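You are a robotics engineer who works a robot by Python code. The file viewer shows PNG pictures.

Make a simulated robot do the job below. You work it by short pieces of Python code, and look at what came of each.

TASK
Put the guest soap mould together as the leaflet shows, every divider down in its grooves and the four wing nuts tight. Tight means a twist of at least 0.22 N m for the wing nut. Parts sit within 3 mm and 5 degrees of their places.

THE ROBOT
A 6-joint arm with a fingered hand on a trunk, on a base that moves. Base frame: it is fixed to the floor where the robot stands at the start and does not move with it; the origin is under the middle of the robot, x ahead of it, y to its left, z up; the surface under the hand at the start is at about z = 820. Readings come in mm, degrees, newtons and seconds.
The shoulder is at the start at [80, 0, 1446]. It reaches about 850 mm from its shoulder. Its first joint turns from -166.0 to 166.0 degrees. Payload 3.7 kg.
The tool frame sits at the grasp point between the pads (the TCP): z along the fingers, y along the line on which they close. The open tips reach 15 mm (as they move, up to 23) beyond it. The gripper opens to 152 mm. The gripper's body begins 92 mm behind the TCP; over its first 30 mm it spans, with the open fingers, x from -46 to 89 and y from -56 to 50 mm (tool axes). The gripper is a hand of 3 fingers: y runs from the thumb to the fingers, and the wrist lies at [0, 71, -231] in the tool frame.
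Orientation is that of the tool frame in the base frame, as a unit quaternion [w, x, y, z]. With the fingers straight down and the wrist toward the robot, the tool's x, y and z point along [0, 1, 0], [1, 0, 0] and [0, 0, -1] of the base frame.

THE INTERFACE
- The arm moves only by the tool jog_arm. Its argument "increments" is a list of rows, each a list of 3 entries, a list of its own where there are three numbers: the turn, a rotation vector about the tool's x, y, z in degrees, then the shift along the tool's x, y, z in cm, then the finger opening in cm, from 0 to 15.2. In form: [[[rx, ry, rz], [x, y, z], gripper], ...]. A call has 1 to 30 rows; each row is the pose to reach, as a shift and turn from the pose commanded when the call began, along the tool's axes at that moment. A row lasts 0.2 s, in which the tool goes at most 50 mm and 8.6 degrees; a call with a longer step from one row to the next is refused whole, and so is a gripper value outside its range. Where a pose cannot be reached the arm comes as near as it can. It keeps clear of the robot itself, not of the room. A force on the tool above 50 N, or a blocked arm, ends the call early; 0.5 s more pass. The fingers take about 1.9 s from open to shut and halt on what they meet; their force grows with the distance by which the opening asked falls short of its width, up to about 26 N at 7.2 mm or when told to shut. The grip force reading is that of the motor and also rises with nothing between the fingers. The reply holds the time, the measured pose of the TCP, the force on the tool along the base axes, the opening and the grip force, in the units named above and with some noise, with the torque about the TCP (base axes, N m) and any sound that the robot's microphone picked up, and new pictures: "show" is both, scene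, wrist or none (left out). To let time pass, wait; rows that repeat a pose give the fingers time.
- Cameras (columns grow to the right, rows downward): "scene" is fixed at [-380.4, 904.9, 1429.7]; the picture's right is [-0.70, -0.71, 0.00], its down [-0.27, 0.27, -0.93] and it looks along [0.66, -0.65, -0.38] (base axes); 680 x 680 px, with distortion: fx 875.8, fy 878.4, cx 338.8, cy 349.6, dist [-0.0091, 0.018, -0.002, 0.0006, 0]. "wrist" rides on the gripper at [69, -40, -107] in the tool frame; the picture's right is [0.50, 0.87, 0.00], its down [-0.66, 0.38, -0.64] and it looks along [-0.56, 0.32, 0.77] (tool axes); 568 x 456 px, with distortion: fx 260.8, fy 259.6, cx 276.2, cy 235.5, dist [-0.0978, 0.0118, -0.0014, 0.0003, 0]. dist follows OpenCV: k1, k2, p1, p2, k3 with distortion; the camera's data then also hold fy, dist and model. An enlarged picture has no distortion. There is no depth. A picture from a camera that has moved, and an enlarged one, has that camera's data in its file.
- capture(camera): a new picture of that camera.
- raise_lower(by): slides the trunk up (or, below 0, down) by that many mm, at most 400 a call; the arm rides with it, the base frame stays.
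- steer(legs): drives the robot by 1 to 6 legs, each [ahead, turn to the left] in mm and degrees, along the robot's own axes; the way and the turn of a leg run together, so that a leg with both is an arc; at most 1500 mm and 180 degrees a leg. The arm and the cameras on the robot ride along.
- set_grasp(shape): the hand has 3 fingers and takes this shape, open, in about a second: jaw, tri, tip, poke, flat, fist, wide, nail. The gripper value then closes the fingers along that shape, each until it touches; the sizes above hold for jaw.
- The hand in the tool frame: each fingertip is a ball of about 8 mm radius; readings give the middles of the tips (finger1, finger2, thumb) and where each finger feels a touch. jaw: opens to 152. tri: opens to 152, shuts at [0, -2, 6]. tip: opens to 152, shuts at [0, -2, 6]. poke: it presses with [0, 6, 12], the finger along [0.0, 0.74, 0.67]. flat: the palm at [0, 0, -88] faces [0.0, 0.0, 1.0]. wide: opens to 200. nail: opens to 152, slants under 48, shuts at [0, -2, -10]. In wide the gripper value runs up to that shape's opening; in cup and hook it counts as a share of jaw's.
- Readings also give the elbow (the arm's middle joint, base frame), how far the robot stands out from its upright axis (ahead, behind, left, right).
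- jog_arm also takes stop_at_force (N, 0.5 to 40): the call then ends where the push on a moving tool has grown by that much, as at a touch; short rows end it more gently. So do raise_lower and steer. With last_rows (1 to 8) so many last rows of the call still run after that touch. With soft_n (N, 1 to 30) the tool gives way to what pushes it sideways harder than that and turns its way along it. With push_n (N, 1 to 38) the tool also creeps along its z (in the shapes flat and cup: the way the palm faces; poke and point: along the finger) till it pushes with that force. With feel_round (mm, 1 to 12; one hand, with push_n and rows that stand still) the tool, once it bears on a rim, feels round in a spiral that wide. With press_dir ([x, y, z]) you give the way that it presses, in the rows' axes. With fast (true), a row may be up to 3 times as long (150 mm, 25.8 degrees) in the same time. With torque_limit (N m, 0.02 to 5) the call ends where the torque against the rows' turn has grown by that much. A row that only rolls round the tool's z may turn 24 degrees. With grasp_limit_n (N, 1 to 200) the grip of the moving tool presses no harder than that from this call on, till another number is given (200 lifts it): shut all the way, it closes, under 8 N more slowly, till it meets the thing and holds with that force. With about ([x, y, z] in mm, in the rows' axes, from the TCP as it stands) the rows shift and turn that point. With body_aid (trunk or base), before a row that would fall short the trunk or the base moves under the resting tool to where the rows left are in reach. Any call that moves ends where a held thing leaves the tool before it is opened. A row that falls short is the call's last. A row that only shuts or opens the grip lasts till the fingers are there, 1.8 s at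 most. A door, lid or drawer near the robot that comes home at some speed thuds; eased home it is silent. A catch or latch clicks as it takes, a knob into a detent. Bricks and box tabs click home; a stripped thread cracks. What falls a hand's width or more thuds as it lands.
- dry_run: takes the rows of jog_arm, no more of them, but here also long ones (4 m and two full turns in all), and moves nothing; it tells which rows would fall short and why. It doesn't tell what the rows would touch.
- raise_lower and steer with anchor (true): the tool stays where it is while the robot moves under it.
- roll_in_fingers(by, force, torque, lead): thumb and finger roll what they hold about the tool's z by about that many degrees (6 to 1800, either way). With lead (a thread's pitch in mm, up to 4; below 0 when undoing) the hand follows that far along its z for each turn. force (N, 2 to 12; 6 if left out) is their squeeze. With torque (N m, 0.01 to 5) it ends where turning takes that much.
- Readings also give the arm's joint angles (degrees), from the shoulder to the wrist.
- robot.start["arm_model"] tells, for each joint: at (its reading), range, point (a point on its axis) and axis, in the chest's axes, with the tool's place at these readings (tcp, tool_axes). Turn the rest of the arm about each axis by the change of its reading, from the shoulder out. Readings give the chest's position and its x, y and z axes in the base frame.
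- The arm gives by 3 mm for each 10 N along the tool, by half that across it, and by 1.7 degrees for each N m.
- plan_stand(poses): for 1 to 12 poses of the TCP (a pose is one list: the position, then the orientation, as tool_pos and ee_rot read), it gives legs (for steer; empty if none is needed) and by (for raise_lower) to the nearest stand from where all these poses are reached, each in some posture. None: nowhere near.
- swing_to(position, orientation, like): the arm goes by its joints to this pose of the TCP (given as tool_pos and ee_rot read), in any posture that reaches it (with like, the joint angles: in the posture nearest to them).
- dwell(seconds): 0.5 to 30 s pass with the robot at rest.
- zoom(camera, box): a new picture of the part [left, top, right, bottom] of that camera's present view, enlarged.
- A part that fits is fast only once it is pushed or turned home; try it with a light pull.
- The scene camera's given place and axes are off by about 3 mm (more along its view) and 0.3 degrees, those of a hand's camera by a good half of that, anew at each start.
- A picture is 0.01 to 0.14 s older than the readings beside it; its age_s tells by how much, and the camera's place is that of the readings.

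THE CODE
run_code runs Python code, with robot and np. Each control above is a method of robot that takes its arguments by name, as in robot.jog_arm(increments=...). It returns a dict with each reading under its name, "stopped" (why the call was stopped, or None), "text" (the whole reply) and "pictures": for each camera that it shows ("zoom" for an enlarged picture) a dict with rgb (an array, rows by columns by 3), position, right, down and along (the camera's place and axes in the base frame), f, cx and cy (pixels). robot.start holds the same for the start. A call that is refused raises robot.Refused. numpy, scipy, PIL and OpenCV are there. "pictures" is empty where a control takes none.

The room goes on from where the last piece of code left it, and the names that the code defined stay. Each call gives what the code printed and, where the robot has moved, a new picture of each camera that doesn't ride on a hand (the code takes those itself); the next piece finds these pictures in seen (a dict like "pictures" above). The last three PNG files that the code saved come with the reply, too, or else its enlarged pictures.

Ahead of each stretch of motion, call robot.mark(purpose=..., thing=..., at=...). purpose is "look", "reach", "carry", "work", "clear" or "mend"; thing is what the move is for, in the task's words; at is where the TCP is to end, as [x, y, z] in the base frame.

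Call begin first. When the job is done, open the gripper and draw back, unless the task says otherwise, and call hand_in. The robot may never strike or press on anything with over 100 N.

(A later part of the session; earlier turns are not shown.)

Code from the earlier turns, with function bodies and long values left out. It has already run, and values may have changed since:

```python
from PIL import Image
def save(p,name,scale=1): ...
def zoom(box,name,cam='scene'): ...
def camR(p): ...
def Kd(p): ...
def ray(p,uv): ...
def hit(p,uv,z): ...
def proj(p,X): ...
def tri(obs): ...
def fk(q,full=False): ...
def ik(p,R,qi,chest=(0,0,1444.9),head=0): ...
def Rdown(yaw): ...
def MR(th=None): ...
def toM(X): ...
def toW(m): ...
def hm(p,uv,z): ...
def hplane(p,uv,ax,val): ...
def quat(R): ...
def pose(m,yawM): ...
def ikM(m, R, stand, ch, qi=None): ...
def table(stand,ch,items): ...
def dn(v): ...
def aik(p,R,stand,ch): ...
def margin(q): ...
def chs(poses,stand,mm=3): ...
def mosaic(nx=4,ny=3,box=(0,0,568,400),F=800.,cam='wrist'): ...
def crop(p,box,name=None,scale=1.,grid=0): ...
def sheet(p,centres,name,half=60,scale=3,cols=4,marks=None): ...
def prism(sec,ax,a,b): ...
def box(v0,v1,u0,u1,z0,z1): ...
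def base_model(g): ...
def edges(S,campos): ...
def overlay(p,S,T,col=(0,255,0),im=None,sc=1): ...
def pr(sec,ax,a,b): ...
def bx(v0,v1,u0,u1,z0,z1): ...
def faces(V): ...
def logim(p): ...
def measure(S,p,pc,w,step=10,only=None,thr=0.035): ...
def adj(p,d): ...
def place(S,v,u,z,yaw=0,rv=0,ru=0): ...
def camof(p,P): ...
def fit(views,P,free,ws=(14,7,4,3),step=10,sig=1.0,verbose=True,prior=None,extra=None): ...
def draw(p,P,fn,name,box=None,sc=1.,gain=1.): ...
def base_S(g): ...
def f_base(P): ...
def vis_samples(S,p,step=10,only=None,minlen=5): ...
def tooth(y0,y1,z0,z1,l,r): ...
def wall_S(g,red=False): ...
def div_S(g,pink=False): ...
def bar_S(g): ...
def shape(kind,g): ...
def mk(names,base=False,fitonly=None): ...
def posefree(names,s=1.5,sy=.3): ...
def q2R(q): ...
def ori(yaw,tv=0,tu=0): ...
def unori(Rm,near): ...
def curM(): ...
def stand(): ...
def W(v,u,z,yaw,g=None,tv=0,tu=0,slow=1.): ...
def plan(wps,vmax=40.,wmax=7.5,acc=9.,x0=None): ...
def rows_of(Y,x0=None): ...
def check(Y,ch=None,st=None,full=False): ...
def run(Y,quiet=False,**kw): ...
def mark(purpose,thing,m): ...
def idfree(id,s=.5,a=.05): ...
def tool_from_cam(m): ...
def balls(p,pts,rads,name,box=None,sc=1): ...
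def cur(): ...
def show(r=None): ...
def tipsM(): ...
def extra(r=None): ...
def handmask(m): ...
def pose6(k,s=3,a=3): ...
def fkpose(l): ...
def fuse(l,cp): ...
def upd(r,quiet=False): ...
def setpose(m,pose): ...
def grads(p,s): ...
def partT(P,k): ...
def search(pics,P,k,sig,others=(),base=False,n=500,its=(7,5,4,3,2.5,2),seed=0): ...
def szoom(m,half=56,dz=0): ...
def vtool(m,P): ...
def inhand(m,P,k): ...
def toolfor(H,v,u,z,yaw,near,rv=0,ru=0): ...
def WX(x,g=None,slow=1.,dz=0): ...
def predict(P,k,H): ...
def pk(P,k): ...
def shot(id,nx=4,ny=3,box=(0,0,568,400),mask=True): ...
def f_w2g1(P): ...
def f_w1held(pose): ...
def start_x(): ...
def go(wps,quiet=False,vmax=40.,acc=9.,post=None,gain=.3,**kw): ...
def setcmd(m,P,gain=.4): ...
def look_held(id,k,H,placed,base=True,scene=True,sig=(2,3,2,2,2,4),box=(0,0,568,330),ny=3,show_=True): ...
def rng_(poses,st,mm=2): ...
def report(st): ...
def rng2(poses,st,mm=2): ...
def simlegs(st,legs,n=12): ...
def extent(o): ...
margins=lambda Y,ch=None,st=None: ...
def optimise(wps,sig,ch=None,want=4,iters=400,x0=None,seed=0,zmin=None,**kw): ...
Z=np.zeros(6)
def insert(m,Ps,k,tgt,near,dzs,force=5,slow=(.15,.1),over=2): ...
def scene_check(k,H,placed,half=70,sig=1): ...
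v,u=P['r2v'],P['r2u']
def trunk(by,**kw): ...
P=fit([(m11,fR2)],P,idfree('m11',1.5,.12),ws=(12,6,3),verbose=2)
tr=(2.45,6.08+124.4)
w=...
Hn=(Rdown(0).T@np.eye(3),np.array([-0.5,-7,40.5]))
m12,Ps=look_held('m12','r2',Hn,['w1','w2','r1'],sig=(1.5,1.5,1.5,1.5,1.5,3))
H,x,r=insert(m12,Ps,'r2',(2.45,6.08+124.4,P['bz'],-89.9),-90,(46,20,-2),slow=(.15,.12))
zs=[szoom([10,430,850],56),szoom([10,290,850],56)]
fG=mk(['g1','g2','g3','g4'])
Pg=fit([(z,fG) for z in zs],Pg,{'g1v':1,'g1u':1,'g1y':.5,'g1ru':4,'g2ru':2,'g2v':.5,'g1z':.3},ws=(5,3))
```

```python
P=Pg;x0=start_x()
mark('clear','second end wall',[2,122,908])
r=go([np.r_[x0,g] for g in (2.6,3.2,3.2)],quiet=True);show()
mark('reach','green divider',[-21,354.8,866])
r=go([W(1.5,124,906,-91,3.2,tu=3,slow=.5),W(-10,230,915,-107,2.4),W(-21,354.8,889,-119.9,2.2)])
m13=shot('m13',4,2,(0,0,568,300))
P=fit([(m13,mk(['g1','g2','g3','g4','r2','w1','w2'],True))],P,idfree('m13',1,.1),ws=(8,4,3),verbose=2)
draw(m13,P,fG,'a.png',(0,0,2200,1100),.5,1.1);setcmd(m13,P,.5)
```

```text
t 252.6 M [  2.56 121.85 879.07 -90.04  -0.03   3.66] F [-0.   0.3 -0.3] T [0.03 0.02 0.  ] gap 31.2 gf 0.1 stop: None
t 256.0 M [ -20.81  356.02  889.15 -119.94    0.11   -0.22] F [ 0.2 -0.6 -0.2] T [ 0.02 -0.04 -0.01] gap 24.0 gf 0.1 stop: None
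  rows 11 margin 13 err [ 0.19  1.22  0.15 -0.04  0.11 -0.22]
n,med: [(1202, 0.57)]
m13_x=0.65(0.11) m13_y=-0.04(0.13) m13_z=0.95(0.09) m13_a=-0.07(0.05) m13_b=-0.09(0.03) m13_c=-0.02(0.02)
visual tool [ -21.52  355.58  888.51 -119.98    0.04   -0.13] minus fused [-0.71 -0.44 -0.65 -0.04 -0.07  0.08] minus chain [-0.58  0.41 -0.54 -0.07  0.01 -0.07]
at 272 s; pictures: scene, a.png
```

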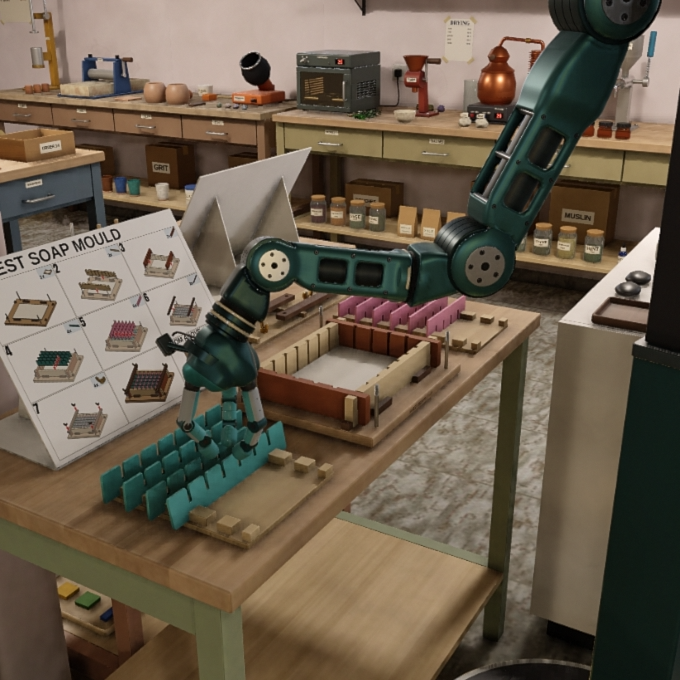

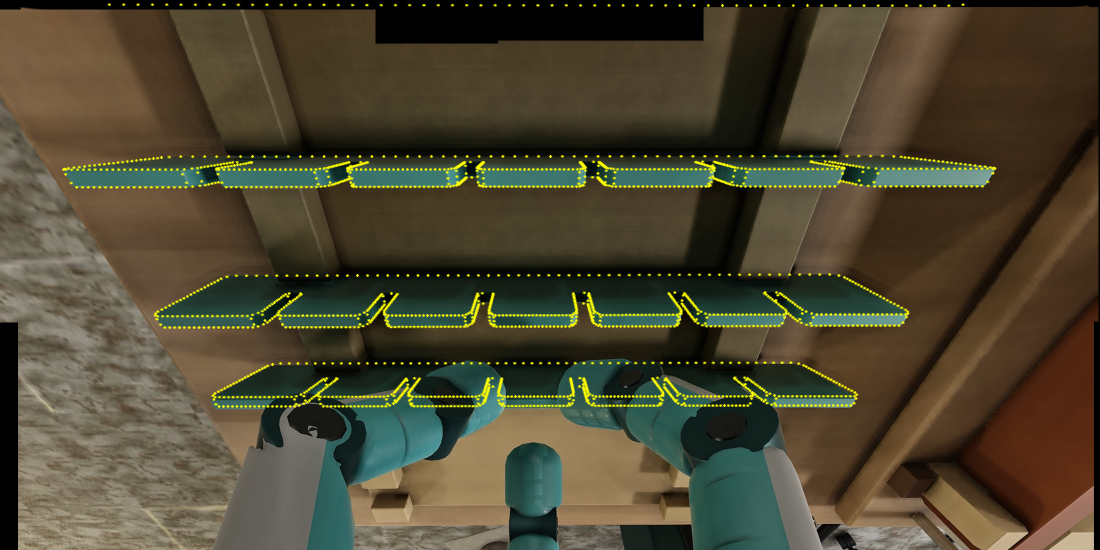

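```python
u=354.8
r=go([W(-21.3,u,878,-119.9,2.2,slow=.2),W(-22.5,u,866.3,-119.9,2.2,slow=.1)],stop_at_force=4);print(tipsM())
if r['stopped'] is None:
    r=go([[-24.5,u,866.2,-119.9,0,0,1.6],[-26,u,866.2,-119.9,0,0,0.6]]+[[-26.3,u,866.2,-119.9,0,0,0]]*3,grasp_limit_n=9);extra();print(tipsM())
za=szoom([-28,u,860],70);fw=mk(['g2','g1'],False,['g1'])
Ps=search([za],dict(P,g1ru=2),'g1',[.7,.7,.2,.5,.3,5],others=['g2'],n=200,its=(5,3,2))
Ps=fit([(za,fw)],Ps,pose6('g1',1,2)|{'g1z':.2},ws=(5,3));draw(za,Ps,fw,'b.png');zoom([170,130,390,290],'a.png','wrist');
```

```text
t 277.1 M [ -22.4   355.23  865.89 -119.93    0.03   -0.22] F [ 0.5  0.8 -0.5] T [-0.01  0.04  0.01] gap 24.0 gf 0.1 stop: None
  rows 5 margin 13 err [ 0.1   0.43 -0.41 -0.03  0.03 -0.22]
[[-13.14 339.03 859.76]
 [-42.31 354.9  860.18]
 [-13.28 372.45 859.43]]
t 279.8 M [ -25.16  354.11  866.33 -119.98   -0.3     0.18] F [-0.9 -0.1 -0.2] T [0.   0.01 0.  ] gap 5.1 gf 8.8 stop: None
  rows 5 margin 13 err [ 1.14 -0.69  0.13 -0.08 -0.3   0.18]
mean force: [-0.74, -0.03, -0.17] | fingertips: [[6.5, 4.0, 5.4], [-10.4, 6.6, 5.9], [-0.2, -8.1, 4.9]] | touch: [[2.3, 4.0, 4.9], [-5.1, 2.6, 6.1], [-3.2, -4.7, 4.5]] | joint angles: [-56.1, 18.7, 0.0, 75.8, 13.8, -56.7, 158.8]
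[[-21.56 347.41 860.89]
 [-37.5  353.61 860.49]
 [-21.31 361.24 861.43]]
n,med: [(332, 0.69)]
g1v=-28.71(0.35) g1u=353.92(0.34) g1z=828.36(0.19) g1y=0.03(0.09) g1rv=-0.23(0.12) g1ru=0.73(0.46)
at 280 s; pictures: scene, b.png, a.png
```

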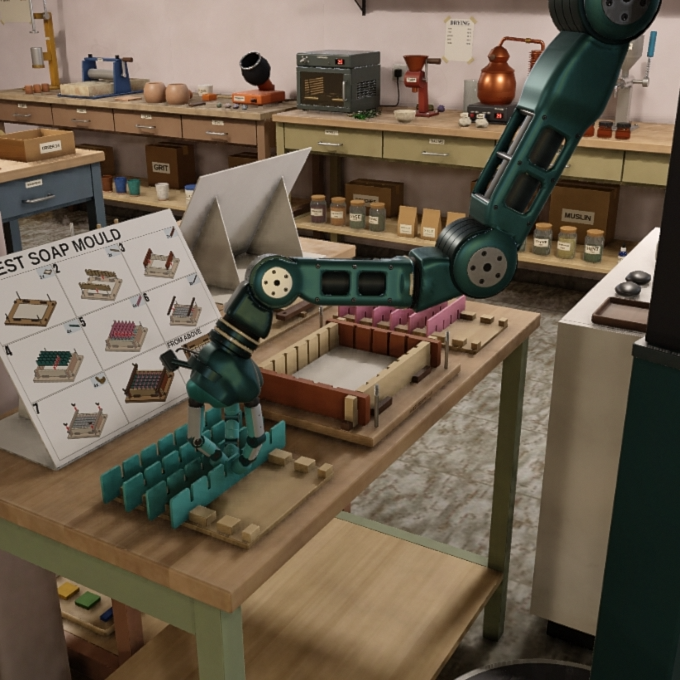

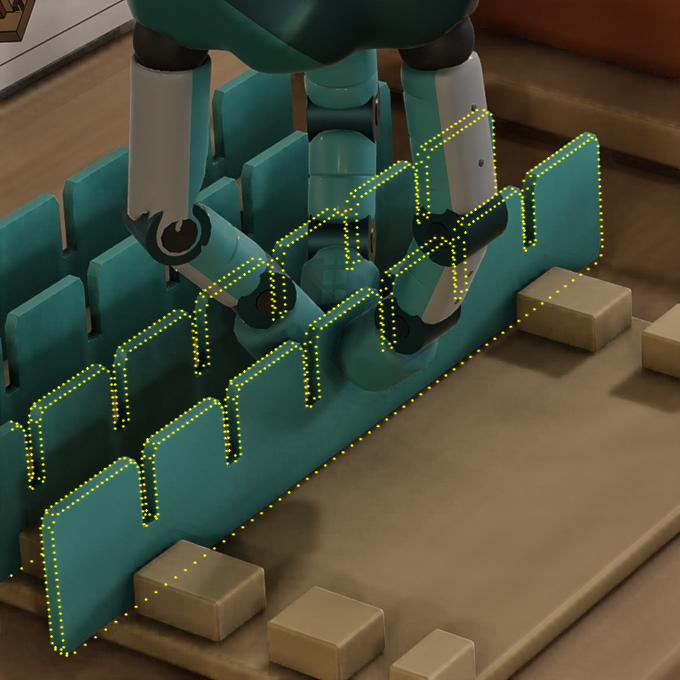

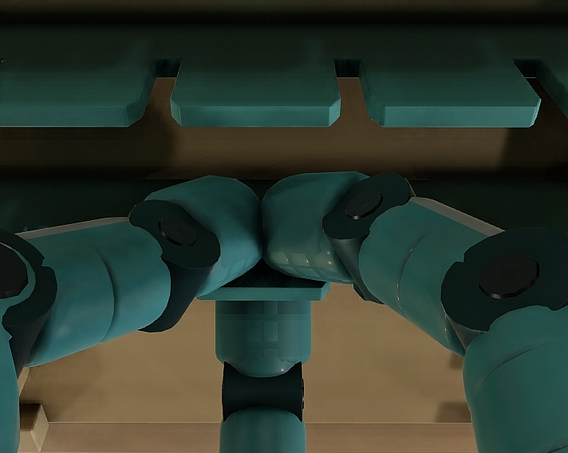

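```python
WALLS=['w1','w2','r1','r2']
Hg=(Rdown(-120).T@np.eye(3),Rdown(-120).T@np.array([-3.6,-0.2,-38.0]))
def slotv(i): return (P['r1v']+P['r2v'])/2+(1.5-i)*P['pit']
uc=(P['r1u']+P['r2u'])/2
def carry_green(k,i):
    x=start_x();tv=slotv(i)+3.7
    mark('carry','green divider',[tv,uc,881])
    return go([W(x[0],x[1],884,-119.9,slow=.25),W(x[0]+2,x[1]-4,920,-119.9),W(x[0]+(tv-x[0])*.25,290,941,-119.9),W(tv,60,942,-119.9),W(tv,uc,933,-119.9,slow=.6)],vmax=36,acc=8)
r=carry_green('g1',0);extra()
m14,Ps=look_held('m14','g1',Hg,WALLS,sig=(1.5,1.5,1.5,1.5,2,4))
```

```text
t 283.8 M [  57.87    6.17  931.67 -119.93    0.09    0.07] F [ 0.4  0.3 -0.6] T [ 0.01 -0.02 -0.04] gap 5.1 gf 9.2 stop: None
  rows 18 margin 11 err [ 0.48  0.12 -1.33 -0.03  0.09  0.07]
fingertips: [[6.2, 3.7, 5.4], [-10.4, 6.6, 5.9], [-0.2, -8.1, 4.9]] | touch: [[1.9, 4.3, 5.2], [-4.4, 3.5, 5.5], [-1.8, -3.6, 5.0]] | joint angles: [-2.8, 16.5, 0.0, 93.4, 37.6, -93.6, 117.0]
n,med: [(1175, 0.57)]
m14_x=0.86(0.20) m14_y=-0.27(0.13) m14_z=0.35(0.07) m14_a=-0.01(0.04) m14_b=-0.03(0.04) m14_c=-0.06(0.03)
n,med: [(99, 0.37), (252, 0.29)]
g1v=55.32(0.13) g1u=5.46(0.14) g1z=894.63(0.10) g1y=-0.30(0.05) g1rv=-0.67(0.07) g1ru=-3.35(0.25)
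pred [ 54.34   6.01 893.67   0.07   0.07  -0.09] seen [ 55.32   5.46 894.63  -0.3   -0.67  -3.35]
at 284 s; pictures: scene, a.png, b.png
```

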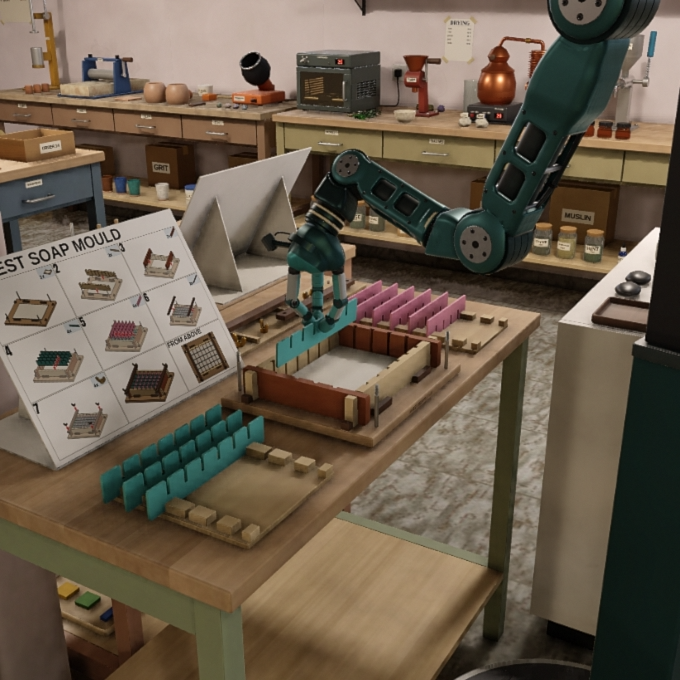

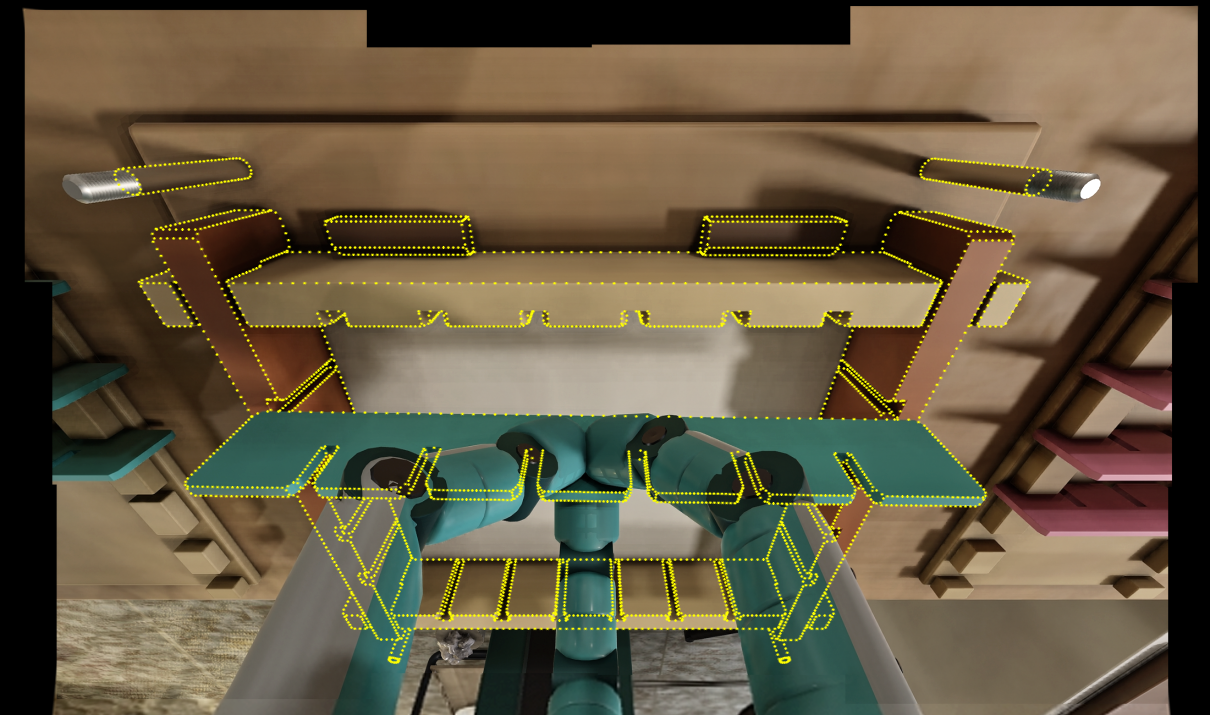

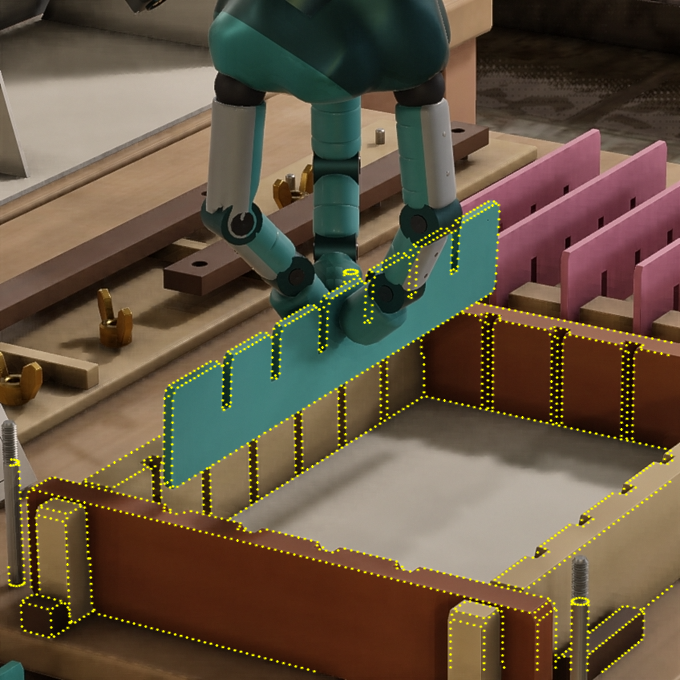

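```python
fb=mk(WALLS+['g1'],True,WALLS);zs=[szoom([2,130,865],56),szoom([-20,-118,865],56)]
Pq=fit([(p,fb) for p in [m14]+zs],Ps,posefree(WALLS,.6,.2)|idfree('m14',.3,.05),ws=(4,3))
for k in WALLS:
    for a in 'vuy': P[k+a]=Pq[k+a]
uc=(P['r1u']+P['r2u'])/2;gy=np.degrees(-(P['r2v']-P['r1v'])/248.8);zl=P['bz']+P['lz'];print(slotv(0),uc,gy,zl)
H,x,r=insert(m14,Ps,'g1',(slotv(0),uc,zl,gy),-120,(46,34,-1.5),force=4,slow=(.1,.1))
Pq=scene_check('g1',H,WALLS)
```

```text
n,med: [(1168, 0.43), (589, 0.26), (763, 0.44)]
w1v=-87.37(0.07) w1u=5.95(0.12) w1y=-0.03(0.04) w2v=93.23(0.05) w2u=6.08(0.09) w2y=-179.94(0.03) r1v=2.90(0.08) r1u=-118.75(0.13) r1y=90.05(0.10) r2v=2.88(0.10) r2u=130.23(0.09) r2y=-89.91(0.07)
53.98678275024018 5.7397841952947815 0.004984805711402306 842.7389022665101
visual tool [  57.84    5.39  931.24 -119.9     0.09    0.14] minus fused [-0.03 -0.78 -0.43  0.03 -0.01  0.07] minus chain [ 0.31 -0.7  -1.36  0.01  0.06  0.12]
tool target [  58.65    5.25  879.14 -119.58   -3.27    0.81]
t 287.7 M [  59.36    6.41  880.03 -119.55   -2.95    0.9 ] F [0.7 0.6 2.6] T [-0.02  0.03  0.02] gap 5.1 gf 9.2 stop: None
  rows 17 margin 21 err [0.71 1.15 2.39 0.03 0.32 0.09]
fingertips: [[6.2, 3.7, 5.4], [-10.4, 6.6, 5.9], [-0.2, -8.1, 4.9]] | touch: [[2.0, 3.7, 5.4], [-5.2, 3.6, 5.2], [-1.4, -4.2, 4.8]] | joint angles: [-2.8, 18.1, 0.0, 79.8, 37.9, -86.8, 111.3]
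pred [ 54.9    6.95 843.61   0.03   0.09  -0.32]
n,med: [(216, 0.2)]
g1v=54.71(0.51) g1u=6.86(0.80) g1z=843.54(0.40) g1y=-0.03(0.14) g1rv=0.01(0.13) g1ru=-0.70(0.43)
at 288 s; pictures: scene, b.png
```

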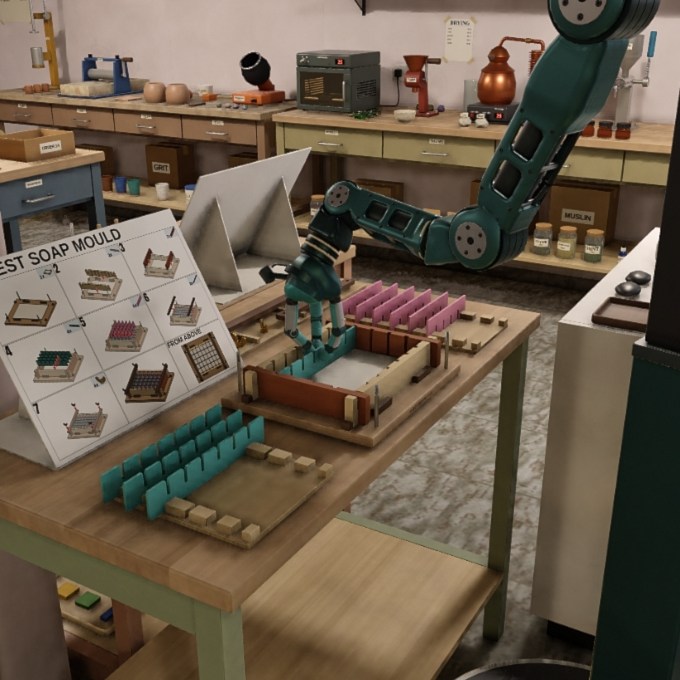

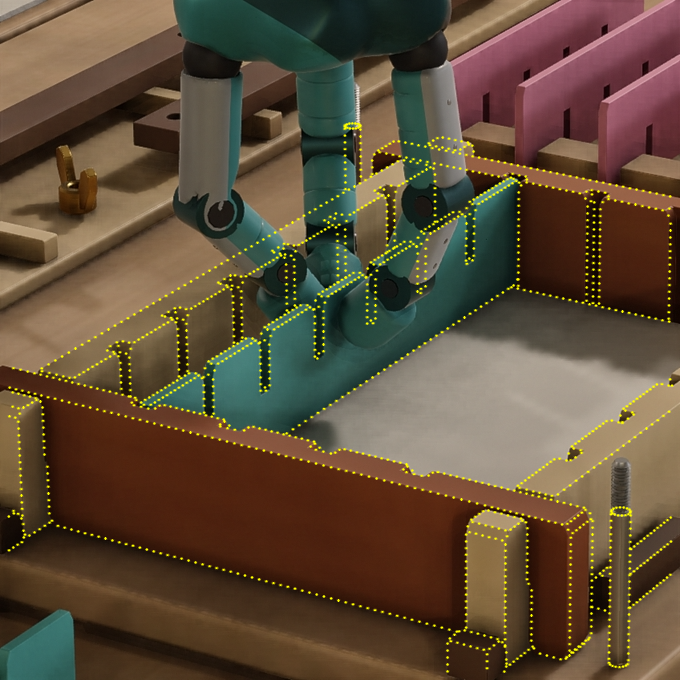

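```python
P.update(g1v=slotv(0),g1u=uc+.3,g1z=zl,g1y=0.02,g1ru=0,g1rv=0);PLACED=WALLS+['g1']
def rack_check(k,others):
    zs=[szoom([P[k+'v'],P[k+'u']+d,850],45) for d in (70,-70)];fn=mk(list(others)+[k],False,[k])
    Pg=search(zs,dict(P,**{k+'z':P['rz']}),k,[.5,.5,.1,.2,.1,3],others=others,n=150,its=(5,3,2))
    Pg=fit([(z,fn) for z in zs],Pg,{k+'v':.5,k+'u':.5,k+'ru':3},ws=(4,3));return Pg
def release(thing,g=(1.2,1.7)):
    x0=start_x();x0[2]+=1.0;mark('clear',thing,x0+[0,0,25,0,0,0]);r=go([np.r_[x0,a] for a in g],quiet=True);show();return start_x()
def fetch_green(k,others):
    Pg=rack_check(k,others);lean=Pg[k+'ru'];assert abs(lean)<2.5,lean
    v,u=P[k+'v']+3.6,P[k+'u'];x=release('green divider')
    mark('reach','green divider',[v,u,866.3])
    go([W(x[0]-1,x[1],903,x[3],1.8,tv=x[4]*.7,slow=.5),W(x[0]+(v-x[0])*.4,130,915,-119.9,2.0),W(v,u-25,900,-119.9),W(v,u,883,-119.9,slow=.5)])
    r=go([W(v,u,866.3,-119.9,slow=.12)],stop_at_force=4);assert r['stopped'] is None
    r=go([[v,u,866.3,-119.9,0,0,g] for g in (1.0,0,0,0)],grasp_limit_n=9);extra();assert 3<r['finger_gap']<8
fetch_green('g2',['g3','g4'])
r=carry_green('g2',1);extra()
m15,Ps=look_held('m15','g2',Hg,PLACED,sig=(1.5,1.5,1.5,1.5,2,4),show_=False)
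draw(m15,Ps,mk(PLACED+['g2'],2),'a.png',(100,200,2100,1300),.5,1.1)
```

```text
n,med: [(350, 0.31), (317, 0.46)]
g2v=8.46(0.10) g2u=355.46(0.07) g2ru=-0.09(0.16)
t 288.8 M [  58.08    5.86  879.52 -119.64   -3.01    0.91] F [ 0.5 -0.9 -0.2] T [0.01 0.02 0.02] gap 17.9 gf 0.1 stop: None
t 292.2 M [  11.12  355.65  883.62 -119.7    -0.1    -0.04] F [-0.2  0.3  0.3] T [-0.01  0.02  0.  ] gap 19.2 gf 0.0 stop: None
  rows 15 margin 17 err [-1.    0.25  0.62  0.2  -0.1  -0.04]
t 293.4 M [  12.63  354.77  867.43 -119.74   -0.08    0.05] F [-0.8 -0.2 -0.4] T [ 0.04 -0.01 -0.01] gap 19.2 gf 0.0 stop: None
  rows 4 margin 17 err [ 0.5  -0.63  1.13  0.16 -0.08  0.05]
t 294.9 M [  11.88  355.84  866.82 -119.7    -0.04    0.03] F [-0.6 -0.4 -0.6] T [ 0.02  0.   -0.03] gap 2.8 gf 8.6 stop: None
  rows 4 margin 18 err [-0.25  0.44  0.52  0.2  -0.04  0.03]
mean force: [0.01, 0.07, 0.0] | fingertips: [[5.8, 3.5, 6.1], [-11.0, 6.4, 6.0], [-0.3, -7.1, 5.8]] | touch: [[2.6, 2.0, 6.1], [-5.7, 2.9, 5.6], -] | joint angles: [-53.1, 24.4, 0.0, 66.8, 16.5, -54.3, 153.9]
Traceback (most recent call last):
  File "code66", line 16, in <module>
    fetch_green('g2',['g3','g4'])
    ~~~~~~~~~~~^^^^^^^^^^^^^^^^^^
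  File "code66", line 15, in fetch_green
    r=go([[v,u,866.3,-119.9,0,0,g] for g in (1.0,0,0,0)],grasp_limit_n=9);extra();assert 3<r['finger_gap']<8
                                                                                         ^^^^^^^^^^^^^^^^^^^
AssertionError
at 295 s; pictures: scene, 370_zoom.png, 371_zoom.png
```

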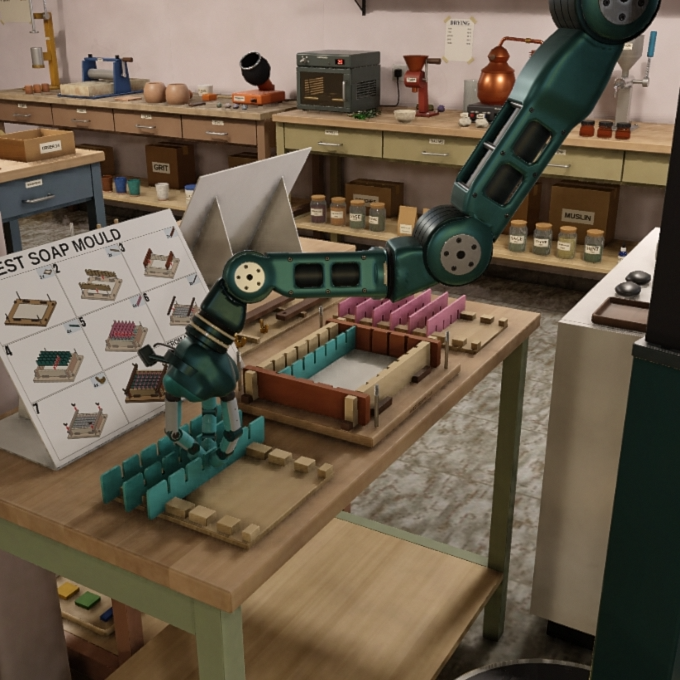

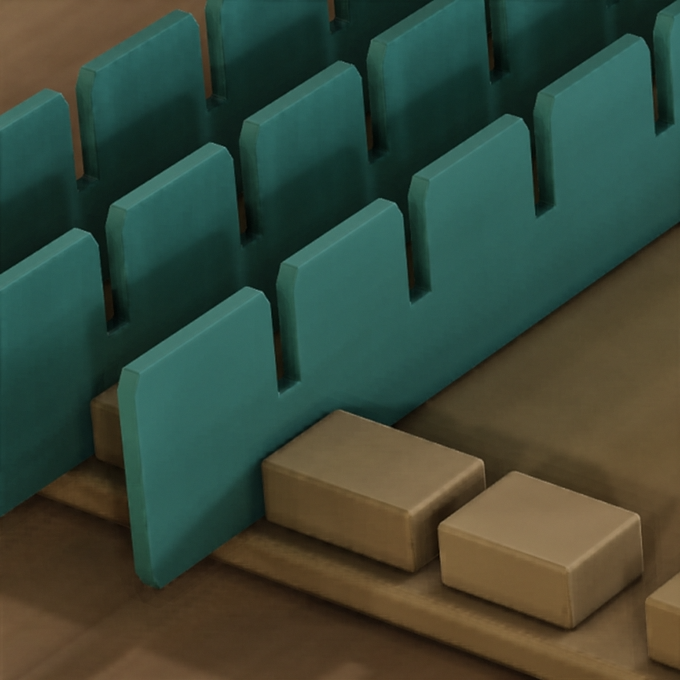

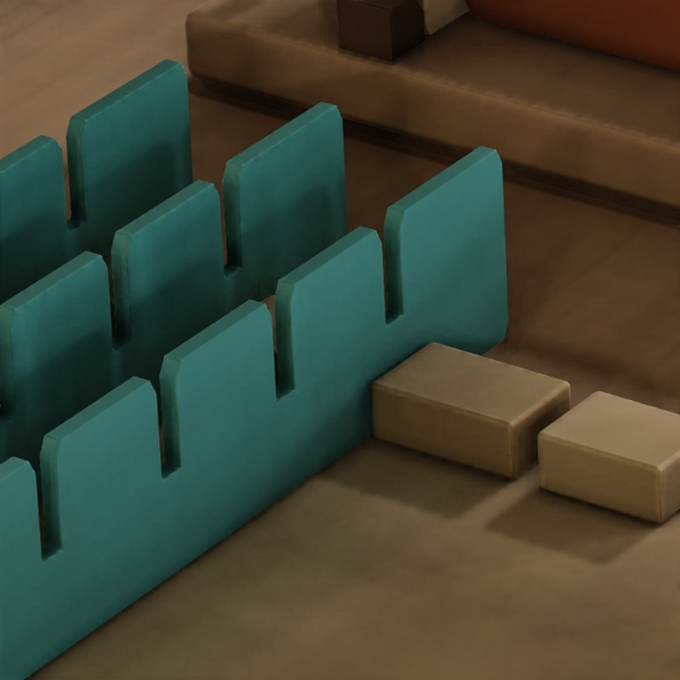

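```python
def fetch_green(k,others):
    Pg=rack_check(k,others);lean=Pg[k+'ru'];assert abs(lean)<2.5,lean
    v,u=P[k+'v']+3.6,P[k+'u'];x=release('green divider')
    mark('reach','green divider',[v,u,866.3])
    go([W(x[0]-1,x[1],903,x[3],1.8,tv=x[4]*.7,slow=.5),W(x[0]+(v-x[0])*.4,130,915,-119.9,2.0),W(v,u-25,900,-119.9),W(v,u,883,-119.9,slow=.5)])
    r=go([W(v,u,866.0,-119.9,slow=.12)],stop_at_force=4);assert r['stopped'] is None
    r=go([[v,u,866.0,-119.9,0,0,g] for g in (1.0,0,0,0)],grasp_limit_n=9);extra();assert 1.5<r['finger_gap']<8
r=carry_green('g2',1);extra()
m15,Ps=look_held('m15','g2',Hg,PLACED,sig=(1.5,1.5,1.5,1.5,2,4),show_=False)
draw(m15,Ps,mk(PLACED+['g2'],2),'a.png',(100,200,2100,1300),.5,1.1)
```

```text
t 298.8 M [  23.22    6.44  933.58 -119.69   -0.07    0.06] F [ 0.2 -0.8  0.1] T [-0.01  0.    0.  ] gap 3.0 gf 9.1 stop: None
  rows 17 margin 15 err [-0.41  0.7   0.58  0.21 -0.07  0.06]
fingertips: [[5.8, 3.5, 6.1], [-11.0, 6.4, 6.0], [-0.3, -7.1, 5.8]] | touch: [-, [-5.6, 3.4, 5.0], -] | joint angles: [-1.8, 11.2, 0.0, 101.5, 38.1, -96.6, 117.9]
n,med: [(1503, 0.7)]
m15_x=0.35(0.18) m15_y=-0.65(0.11) m15_z=0.21(0.07) m15_a=0.01(0.04) m15_b=-0.01(0.04) m15_c=0.01(0.03)
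n,med: [(96, 0.29), (251, 0.16)]
g2v=19.91(0.12) g2u=6.24(0.16) g2z=895.87(0.10) g2y=0.05(0.05) g2rv=1.41(0.06) g2ru=-2.03(0.24)
pred [ 19.57   6.26 895.59   0.31   0.06   0.07] seen [ 19.91   6.24 895.87   0.05   1.41  -2.03]
at 299 s; pictures: scene, a.png
```

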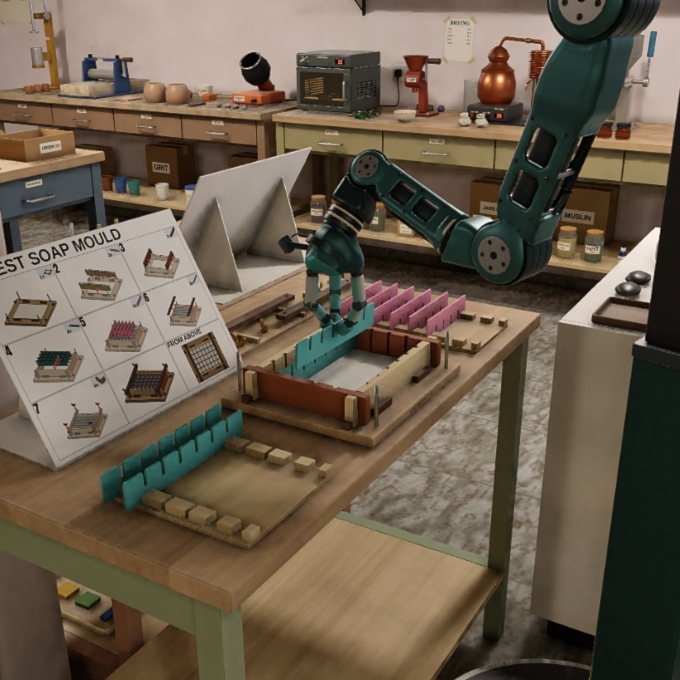

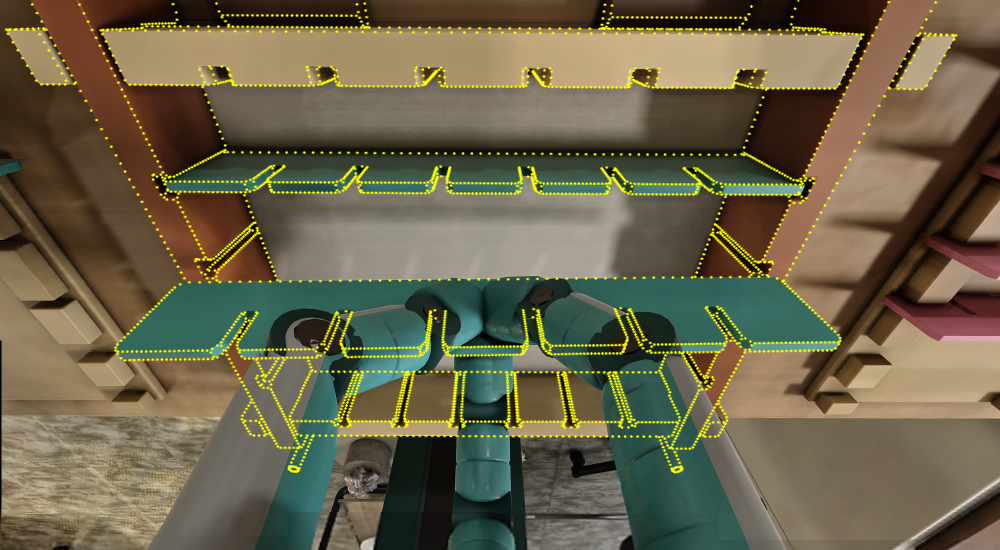

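```python
uc=5.9
def finish_green(m,Ps,k,i):
    H,x,r=insert(m,Ps,k,(slotv(i),uc,zl,0.02),-120,(46,34,-1.5),force=4,slow=(.1,.1))
    Pq=scene_check(k,H,PLACED)
    assert abs(Pq[k+'z']-zl)<1.6 and abs(Pq[k+'rv'])<.5,'not seated'
    P.update({k+'v':slotv(i),k+'u':uc,k+'z':zl,k+'y':.02,k+'ru':0,k+'rv':0});PLACED.append(k)
finish_green(m15,Ps,'g2',1)
fetch_green('g3',['g4'])
r=carry_green('g3',2);extra()
m16,Ps=look_held('m16','g3',Hg,PLACED,sig=(1.5,1.5,1.5,1.5,2,4),show_=False)
draw(m16,Ps,mk(PLACED+['g3'],2),'a.png',(100,100,2100,1200),.5,1.1)
```

```text
visual tool [  23.59    6.12  933.   -119.7    -0.07    0.06] minus fused [ 0.38 -0.33 -0.59 -0.01  0.01  0.  ] minus chain [ 0.09  0.16 -0.18  0.13 -0.05  0.04]
tool target [  24.92    6.69  879.7  -119.76   -2.09   -1.35]
t 302.9 M [  24.56    7.06  880.76 -120.07   -1.95   -1.07] F [0.5 0.7 1. ] T [-0.01  0.    0.02] gap 3.0 gf 9.3 stop: stopped in row 16: the force on the tool changed by as much as was asked; the commanded pose now lies on the row's line, as far along as the tool got
  rows 16 margin 19 err [-0.36  0.37 -0.06 -0.32  0.15  0.28]
fingertips: [[6.0, 2.6, 6.0], [-11.0, 6.4, 6.0], [-0.3, -7.1, 5.8]] | touch: [-, [-5.5, 2.7, 6.5], -] | joint angles: [-2.9, 11.0, 0.0, 90.6, 36.0, -88.5, 113.0] | stopped in row 16: the force on the tool changed by as much as was asked; the commanded pose now lies on the row's line, as far along as the tool got
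pred [ 19.66   6.47 843.78  -0.3    0.27  -0.15]
n,med: [(210, 0.17)]
g2v=19.57(0.50) g2u=6.49(0.81) g2z=843.63(0.41) g2y=-0.01(0.15) g2rv=-0.00(0.14) g2ru=-0.38(0.43)
n,med: [(336, 0.37), (303, 0.37)]
g3v=46.59(0.10) g3u=355.42(0.07) g3ru=-0.05(0.17)
t 304.2 M [  24.22    6.45  880.75 -120.05   -1.92   -1.02] F [-0.2  1.4  0.6] T [ 0.    0.04 -0.01] gap 17.8 gf 0.1 stop: None
t 307.4 M [  51.78  355.99  880.22 -120.2    -0.05   -0.19] F [-0.2  0.5 -0.5] T [-0.    0.03  0.02] gap 18.8 gf 0.1 stop: None
  rows 14 margin 22 err [ 1.57  0.58 -2.78 -0.3  -0.05 -0.19]
t 308.7 M [  49.63  355.12  865.05 -120.07   -0.01   -0.17] F [-0.3 -0.  -0.1] T [ 0.    0.01 -0.03] gap 18.8 gf 0.0 stop: None
  rows 4 margin 22 err [-0.58 -0.29 -0.95 -0.17 -0.01 -0.17]
t 310.2 M [  50.51  356.07  865.08 -120.09    0.01   -0.11] F [ 0.  -0.3 -0.5] T [ 0.03 -0.02  0.01] gap 2.2 gf 9.0 stop: None
  rows 4 margin 24 err [ 0.3   0.66 -0.92 -0.19  0.01 -0.11]
mean force: [0.23, -0.13, 0.09] | fingertips: [[5.9, 2.7, 6.0], [-10.7, 6.4, 4.9], [-0.8, -7.1, 6.2]] | touch: [-, [-5.9, 3.0, 5.4], -] | joint angles: [-50.2, 31.4, 0.0, 54.4, 19.4, -49.9, 148.8]
t 314.1 M [  -9.47    3.59  932.26 -120.11    0.06   -0.01] F [ 0.1  0.2 -0.4] T [ 0.01  0.01 -0.02] gap 2.3 gf 8.9 stop: None
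  rows 18 margin 17 err [ 0.97 -2.31 -0.74 -0.21  0.06 -0.01]
fingertips: [[5.9, 2.7, 6.0], [-10.7, 6.4, 4.9], [-0.8, -7.1, 6.2]] | touch: [-, [-6.1, 2.9, 5.4], -] | joint angles: [-0.2, 6.0, 0.0, 108.3, 38.5, -98.4, 117.9]
n,med: [(1785, 0.95)]
m16_x=0.21(0.16) m16_y=-0.46(0.12) m16_z=0.52(0.09) m16_a=0.00(0.05) m16_b=0.04(0.03) m16_c=0.01(0.03)
n,med: [(99, 0.37), (248, 0.22)]
g3v=-15.33(0.13) g3u=3.09(0.15) g3z=896.31(0.10) g3y=0.05(0.05) g3rv=0.71(0.06) g3ru=1.71(0.25)
pred [-13.03   3.39 894.26  -0.11  -0.01  -0.06] seen [-15.33   3.09 896.31   0.05   0.71   1.71]
at 314 s; pictures: scene, b.png, a.png
```

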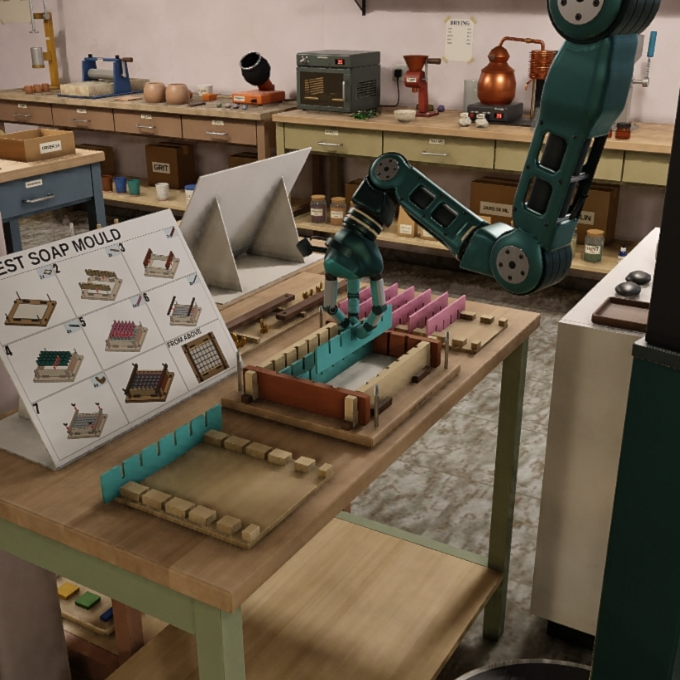

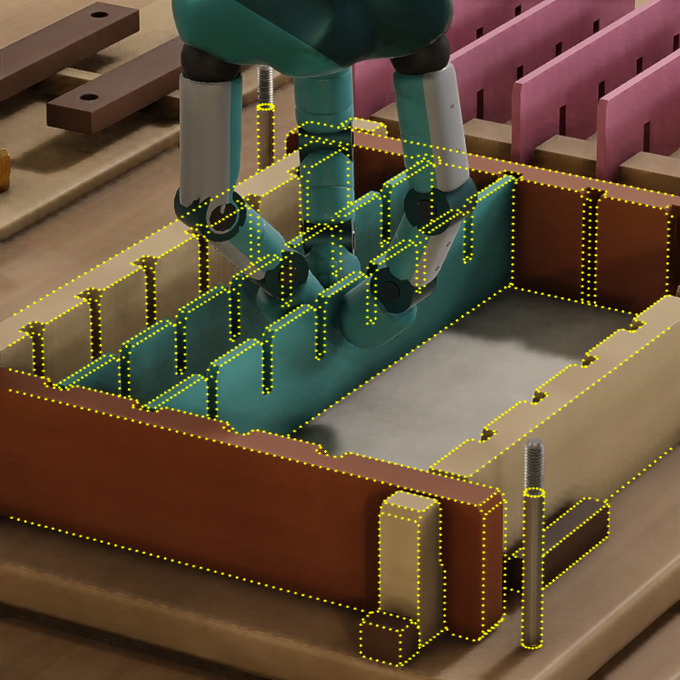

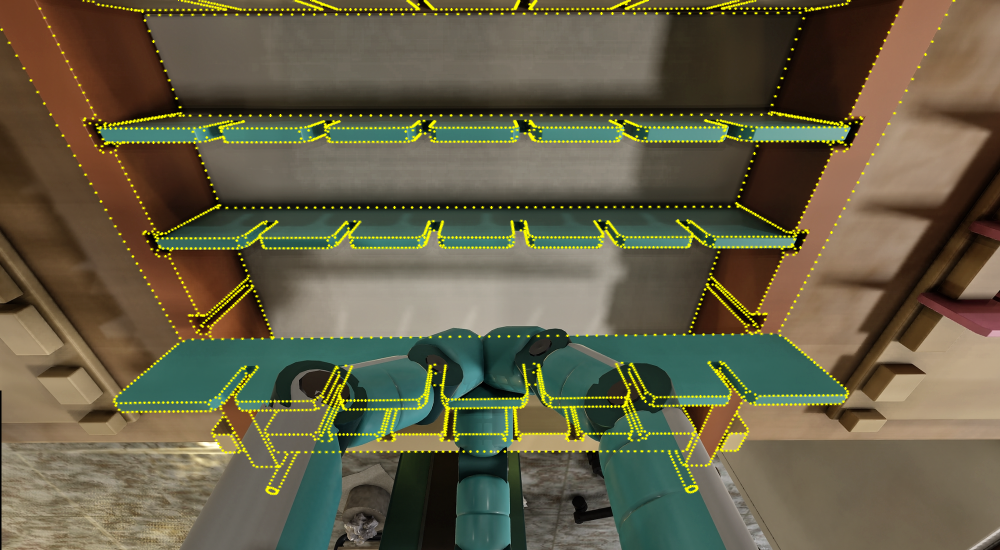

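```python
finish_green(m16,Ps,'g3',2)
def fetch_green(k,others,z=866.0):
    Pg=rack_check(k,others);lean=Pg[k+'ru'];assert abs(lean)<2.5,lean
    v,u=P[k+'v']+3.6,P[k+'u'];x=release('green divider')
    mark('reach','green divider',[v,u,z])
    go([W(x[0]-1,x[1],903,x[3],1.8,tv=x[4]*.7,slow=.5),W(x[0]+(v-x[0])*.4,130,915,-119.9,2.0),W(v,u-25,902,-119.9),W(v,u,886,-119.9,slow=.5)])
    r=go([W(v,u,z,-119.9,slow=.12)],stop_at_force=4);assert r['stopped'] is None
    r=go([[v,u,z,-119.9,0,0,g] for g in (1.0,0,0,0)],grasp_limit_n=9);extra();assert 1.5<r['finger_gap']<8
fetch_green('g4',[],868.3)
Hg=(Hg[0],Rdown(-120).T@np.array([-3.8,-0.2,-39.7]))
r=carry_green('g4',3);extra()
m17,Ps=look_held('m17','g4',Hg,PLACED,sig=(1.5,1.5,1.5,1.5,2,4),show_=False)
draw(m17,Ps,mk(PLACED+['g4'],2),'a.png',(100,100,2100,1200),.5,1.1);Image.new('RGB',(8,8)).save('b.png')
```

```text
visual tool [  -9.45    3.29  931.57 -120.08    0.07   -0.05] minus fused [ 0.02 -0.31 -0.69  0.02  0.   -0.04] minus chain [ 0.7  -1.92 -1.21 -0.12  0.05 -0.05]
tool target [  -9.31    6.53  878.15 -120.1     1.77   -0.76]
t 318.1 M [  -9.      7.22  878.87 -119.97    1.88   -0.66] F [ 0.2 -0.8  0.5] T [0.   0.01 0.  ] gap 2.4 gf 9.2 stop: stopped in row 15: the force on the tool changed by as much as was asked; the commanded pose now lies on the row's line, as far along as the tool got
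  rows 15 margin 18 err [ 0.32  0.69 -0.07  0.13  0.11  0.1 ]
fingertips: [[5.9, 2.7, 6.0], [-10.7, 6.4, 4.9], [-0.8, -7.1, 6.2]] | touch: [-, [-6.7, 3.5, 5.0], -] | joint angles: [-1.0, 3.0, 0.0, 100.0, 37.7, -87.7, 110.2] | stopped in row 15: the force on the tool changed by as much as was asked; the commanded pose now lies on the row's line, as far along as the tool got
pred [-13.76   6.64 843.45   0.15   0.1   -0.11]
n,med: [(215, 0.15)]
g3v=-13.80(0.49) g3u=6.63(0.82) g3z=843.46(0.41) g3y=0.08(0.17) g3rv=0.01(0.16) g3ru=-0.07(0.41)
n,med: [(327, 0.35), (293, 0.42)]
g4v=84.71(0.12) g4u=355.54(0.08) g4ru=-0.41(0.18)
t 319.6 M [  -9.11    8.26  879.95 -120.04    1.9    -0.62] F [-0.2  0.3  0.2] T [-0.01 -0.02  0.  ] gap 17.7 gf 0.0 stop: None
t 323.0 M [  86.6   355.43  885.86 -119.71   -0.09   -0.2 ] F [-0.  -0.1  0.7] T [0.01 0.03 0.02] gap 18.6 gf 0.1 stop: None
  rows 15 margin 23 err [-1.58 -0.11 -0.14  0.19 -0.09 -0.2 ]
t 324.2 M [  87.22  355.82  867.54 -119.74   -0.13   -0.21] F [ 0.2 -0.1  0.2] T [-0.02 -0.01  0.02] gap 18.6 gf 0.2 stop: None
  rows 4 margin 19 err [-0.97  0.28 -0.76  0.16 -0.13 -0.21]
t 325.9 M [  87.34  355.91  867.9  -119.79   -0.11   -0.15] F [-0.3  0.5  0.4] T [0.01 0.02 0.02] gap 1.7 gf 7.0 stop: None
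  rows 4 margin 19 err [-0.84  0.36 -0.4   0.11 -0.11 -0.15]
mean force: [0.04, -0.24, -0.23] | fingertips: [[6.8, 4.7, 5.1], [-10.3, 6.3, 6.3], [0.0, -6.2, 5.6]] | touch: [-, [-5.2, 3.2, 6.0], [-1.2, -2.2, 6.1]] | joint angles: [-47.6, 40.2, 0.0, 38.4, 24.0, -44.4, 141.6]
t 329.9 M [ -43.91    7.4   932.29 -119.76    0.16    0.22] F [-0.  -0.4 -0.7] T [-0.02  0.01  0.01] gap 0.2 gf 9.5 stop: None
  rows 18 margin 15 err [ 0.59  1.5  -0.71  0.14  0.16  0.22]
fingertips: [[6.0, 3.9, 6.2], [-10.3, 6.3, 6.3], [0.0, -6.2, 5.6]] | touch: [-, [-5.9, 3.3, 6.1], -] | joint angles: [0.9, 0.5, 0.0, 114.8, 39.3, -100.0, 117.6]
n,med: [(1410, 0.87)]
m17_x=0.24(0.18) m17_y=-1.04(0.15) m17_z=0.15(0.10) m17_a=-0.06(0.06) m17_b=0.04(0.04) m17_c=0.04(0.03)
n,med: [(89, 0.33), (237, 0.35)]
g4v=-46.46(0.13) g4u=5.61(0.20) g4z=892.28(0.11) g4y=1.14(0.06) g4rv=0.37(0.07) g4ru=-2.84(0.24)
pred [-47.6    7.34 892.58   0.24   0.22  -0.16] seen [-46.46   5.61 892.28   1.14   0.37  -2.84]
at 330 s; pictures: scene, a.png, b.png
```

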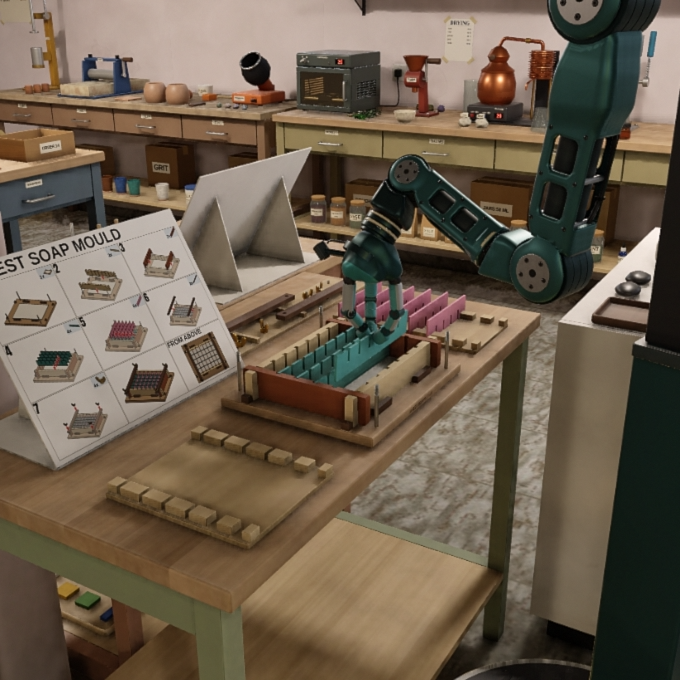

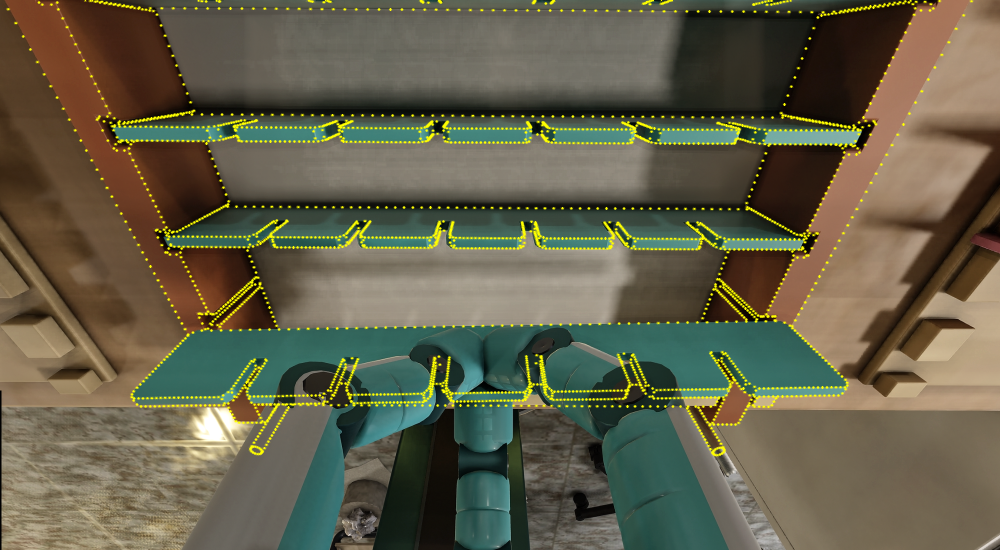

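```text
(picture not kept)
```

```python
H,x,r=insert(m17,Ps,'g4',(slotv(3),uc,zl,0.02),-120,(46,34,-1.5),force=4,slow=(.07,.1))
Pq=scene_check('g4',H,PLACED)
```

```text
visual tool [ -43.32    7.07  931.6  -119.76    0.1     0.16] minus fused [ 0.6  -0.33 -0.69 -0.01 -0.06 -0.06] minus chain [ 1.01  0.72 -1.19  0.1   0.06  0.1 ]
tool target [ -43.09    7.55  881.84 -120.89   -2.73   -0.21]
t 333.2 M [ -43.57    8.27  903.08 -120.8    -2.62   -0.36] F [-0.1  2.1  0. ] T [-0.03  0.02 -0.01] gap 0.0 gf 9.0 stop: stopped in row 14: the force on the tool changed by as much as was asked; the commanded pose now lies on the row's line, as far along as the tool got
  rows 18 margin 15 err [-0.48  0.71  0.09  0.09  0.11 -0.15]
fingertips: [[6.0, 3.9, 6.2], [-10.3, 6.3, 6.3], [0.0, -6.2, 5.6]] | touch: [-, [-5.6, 3.3, 5.4], -] | joint angles: [-0.3, 0.8, 0.0, 108.4, 37.2, -96.2, 116.7] | stopped in row 14: the force on the tool changed by as much as was asked; the commanded pose now lies on the row's line, as far along as the tool got
pred [-48.61   6.51 863.98   0.11  -0.15  -0.11]
n,med: [(132, 1.16)]
g4v=-48.82(0.54) g4u=6.49(0.84) g4z=863.76(0.45) g4y=-0.29(0.19) g4rv=0.08(0.26) g4ru=-0.36(0.69)
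at 333 s; pictures: scene, b.png
```

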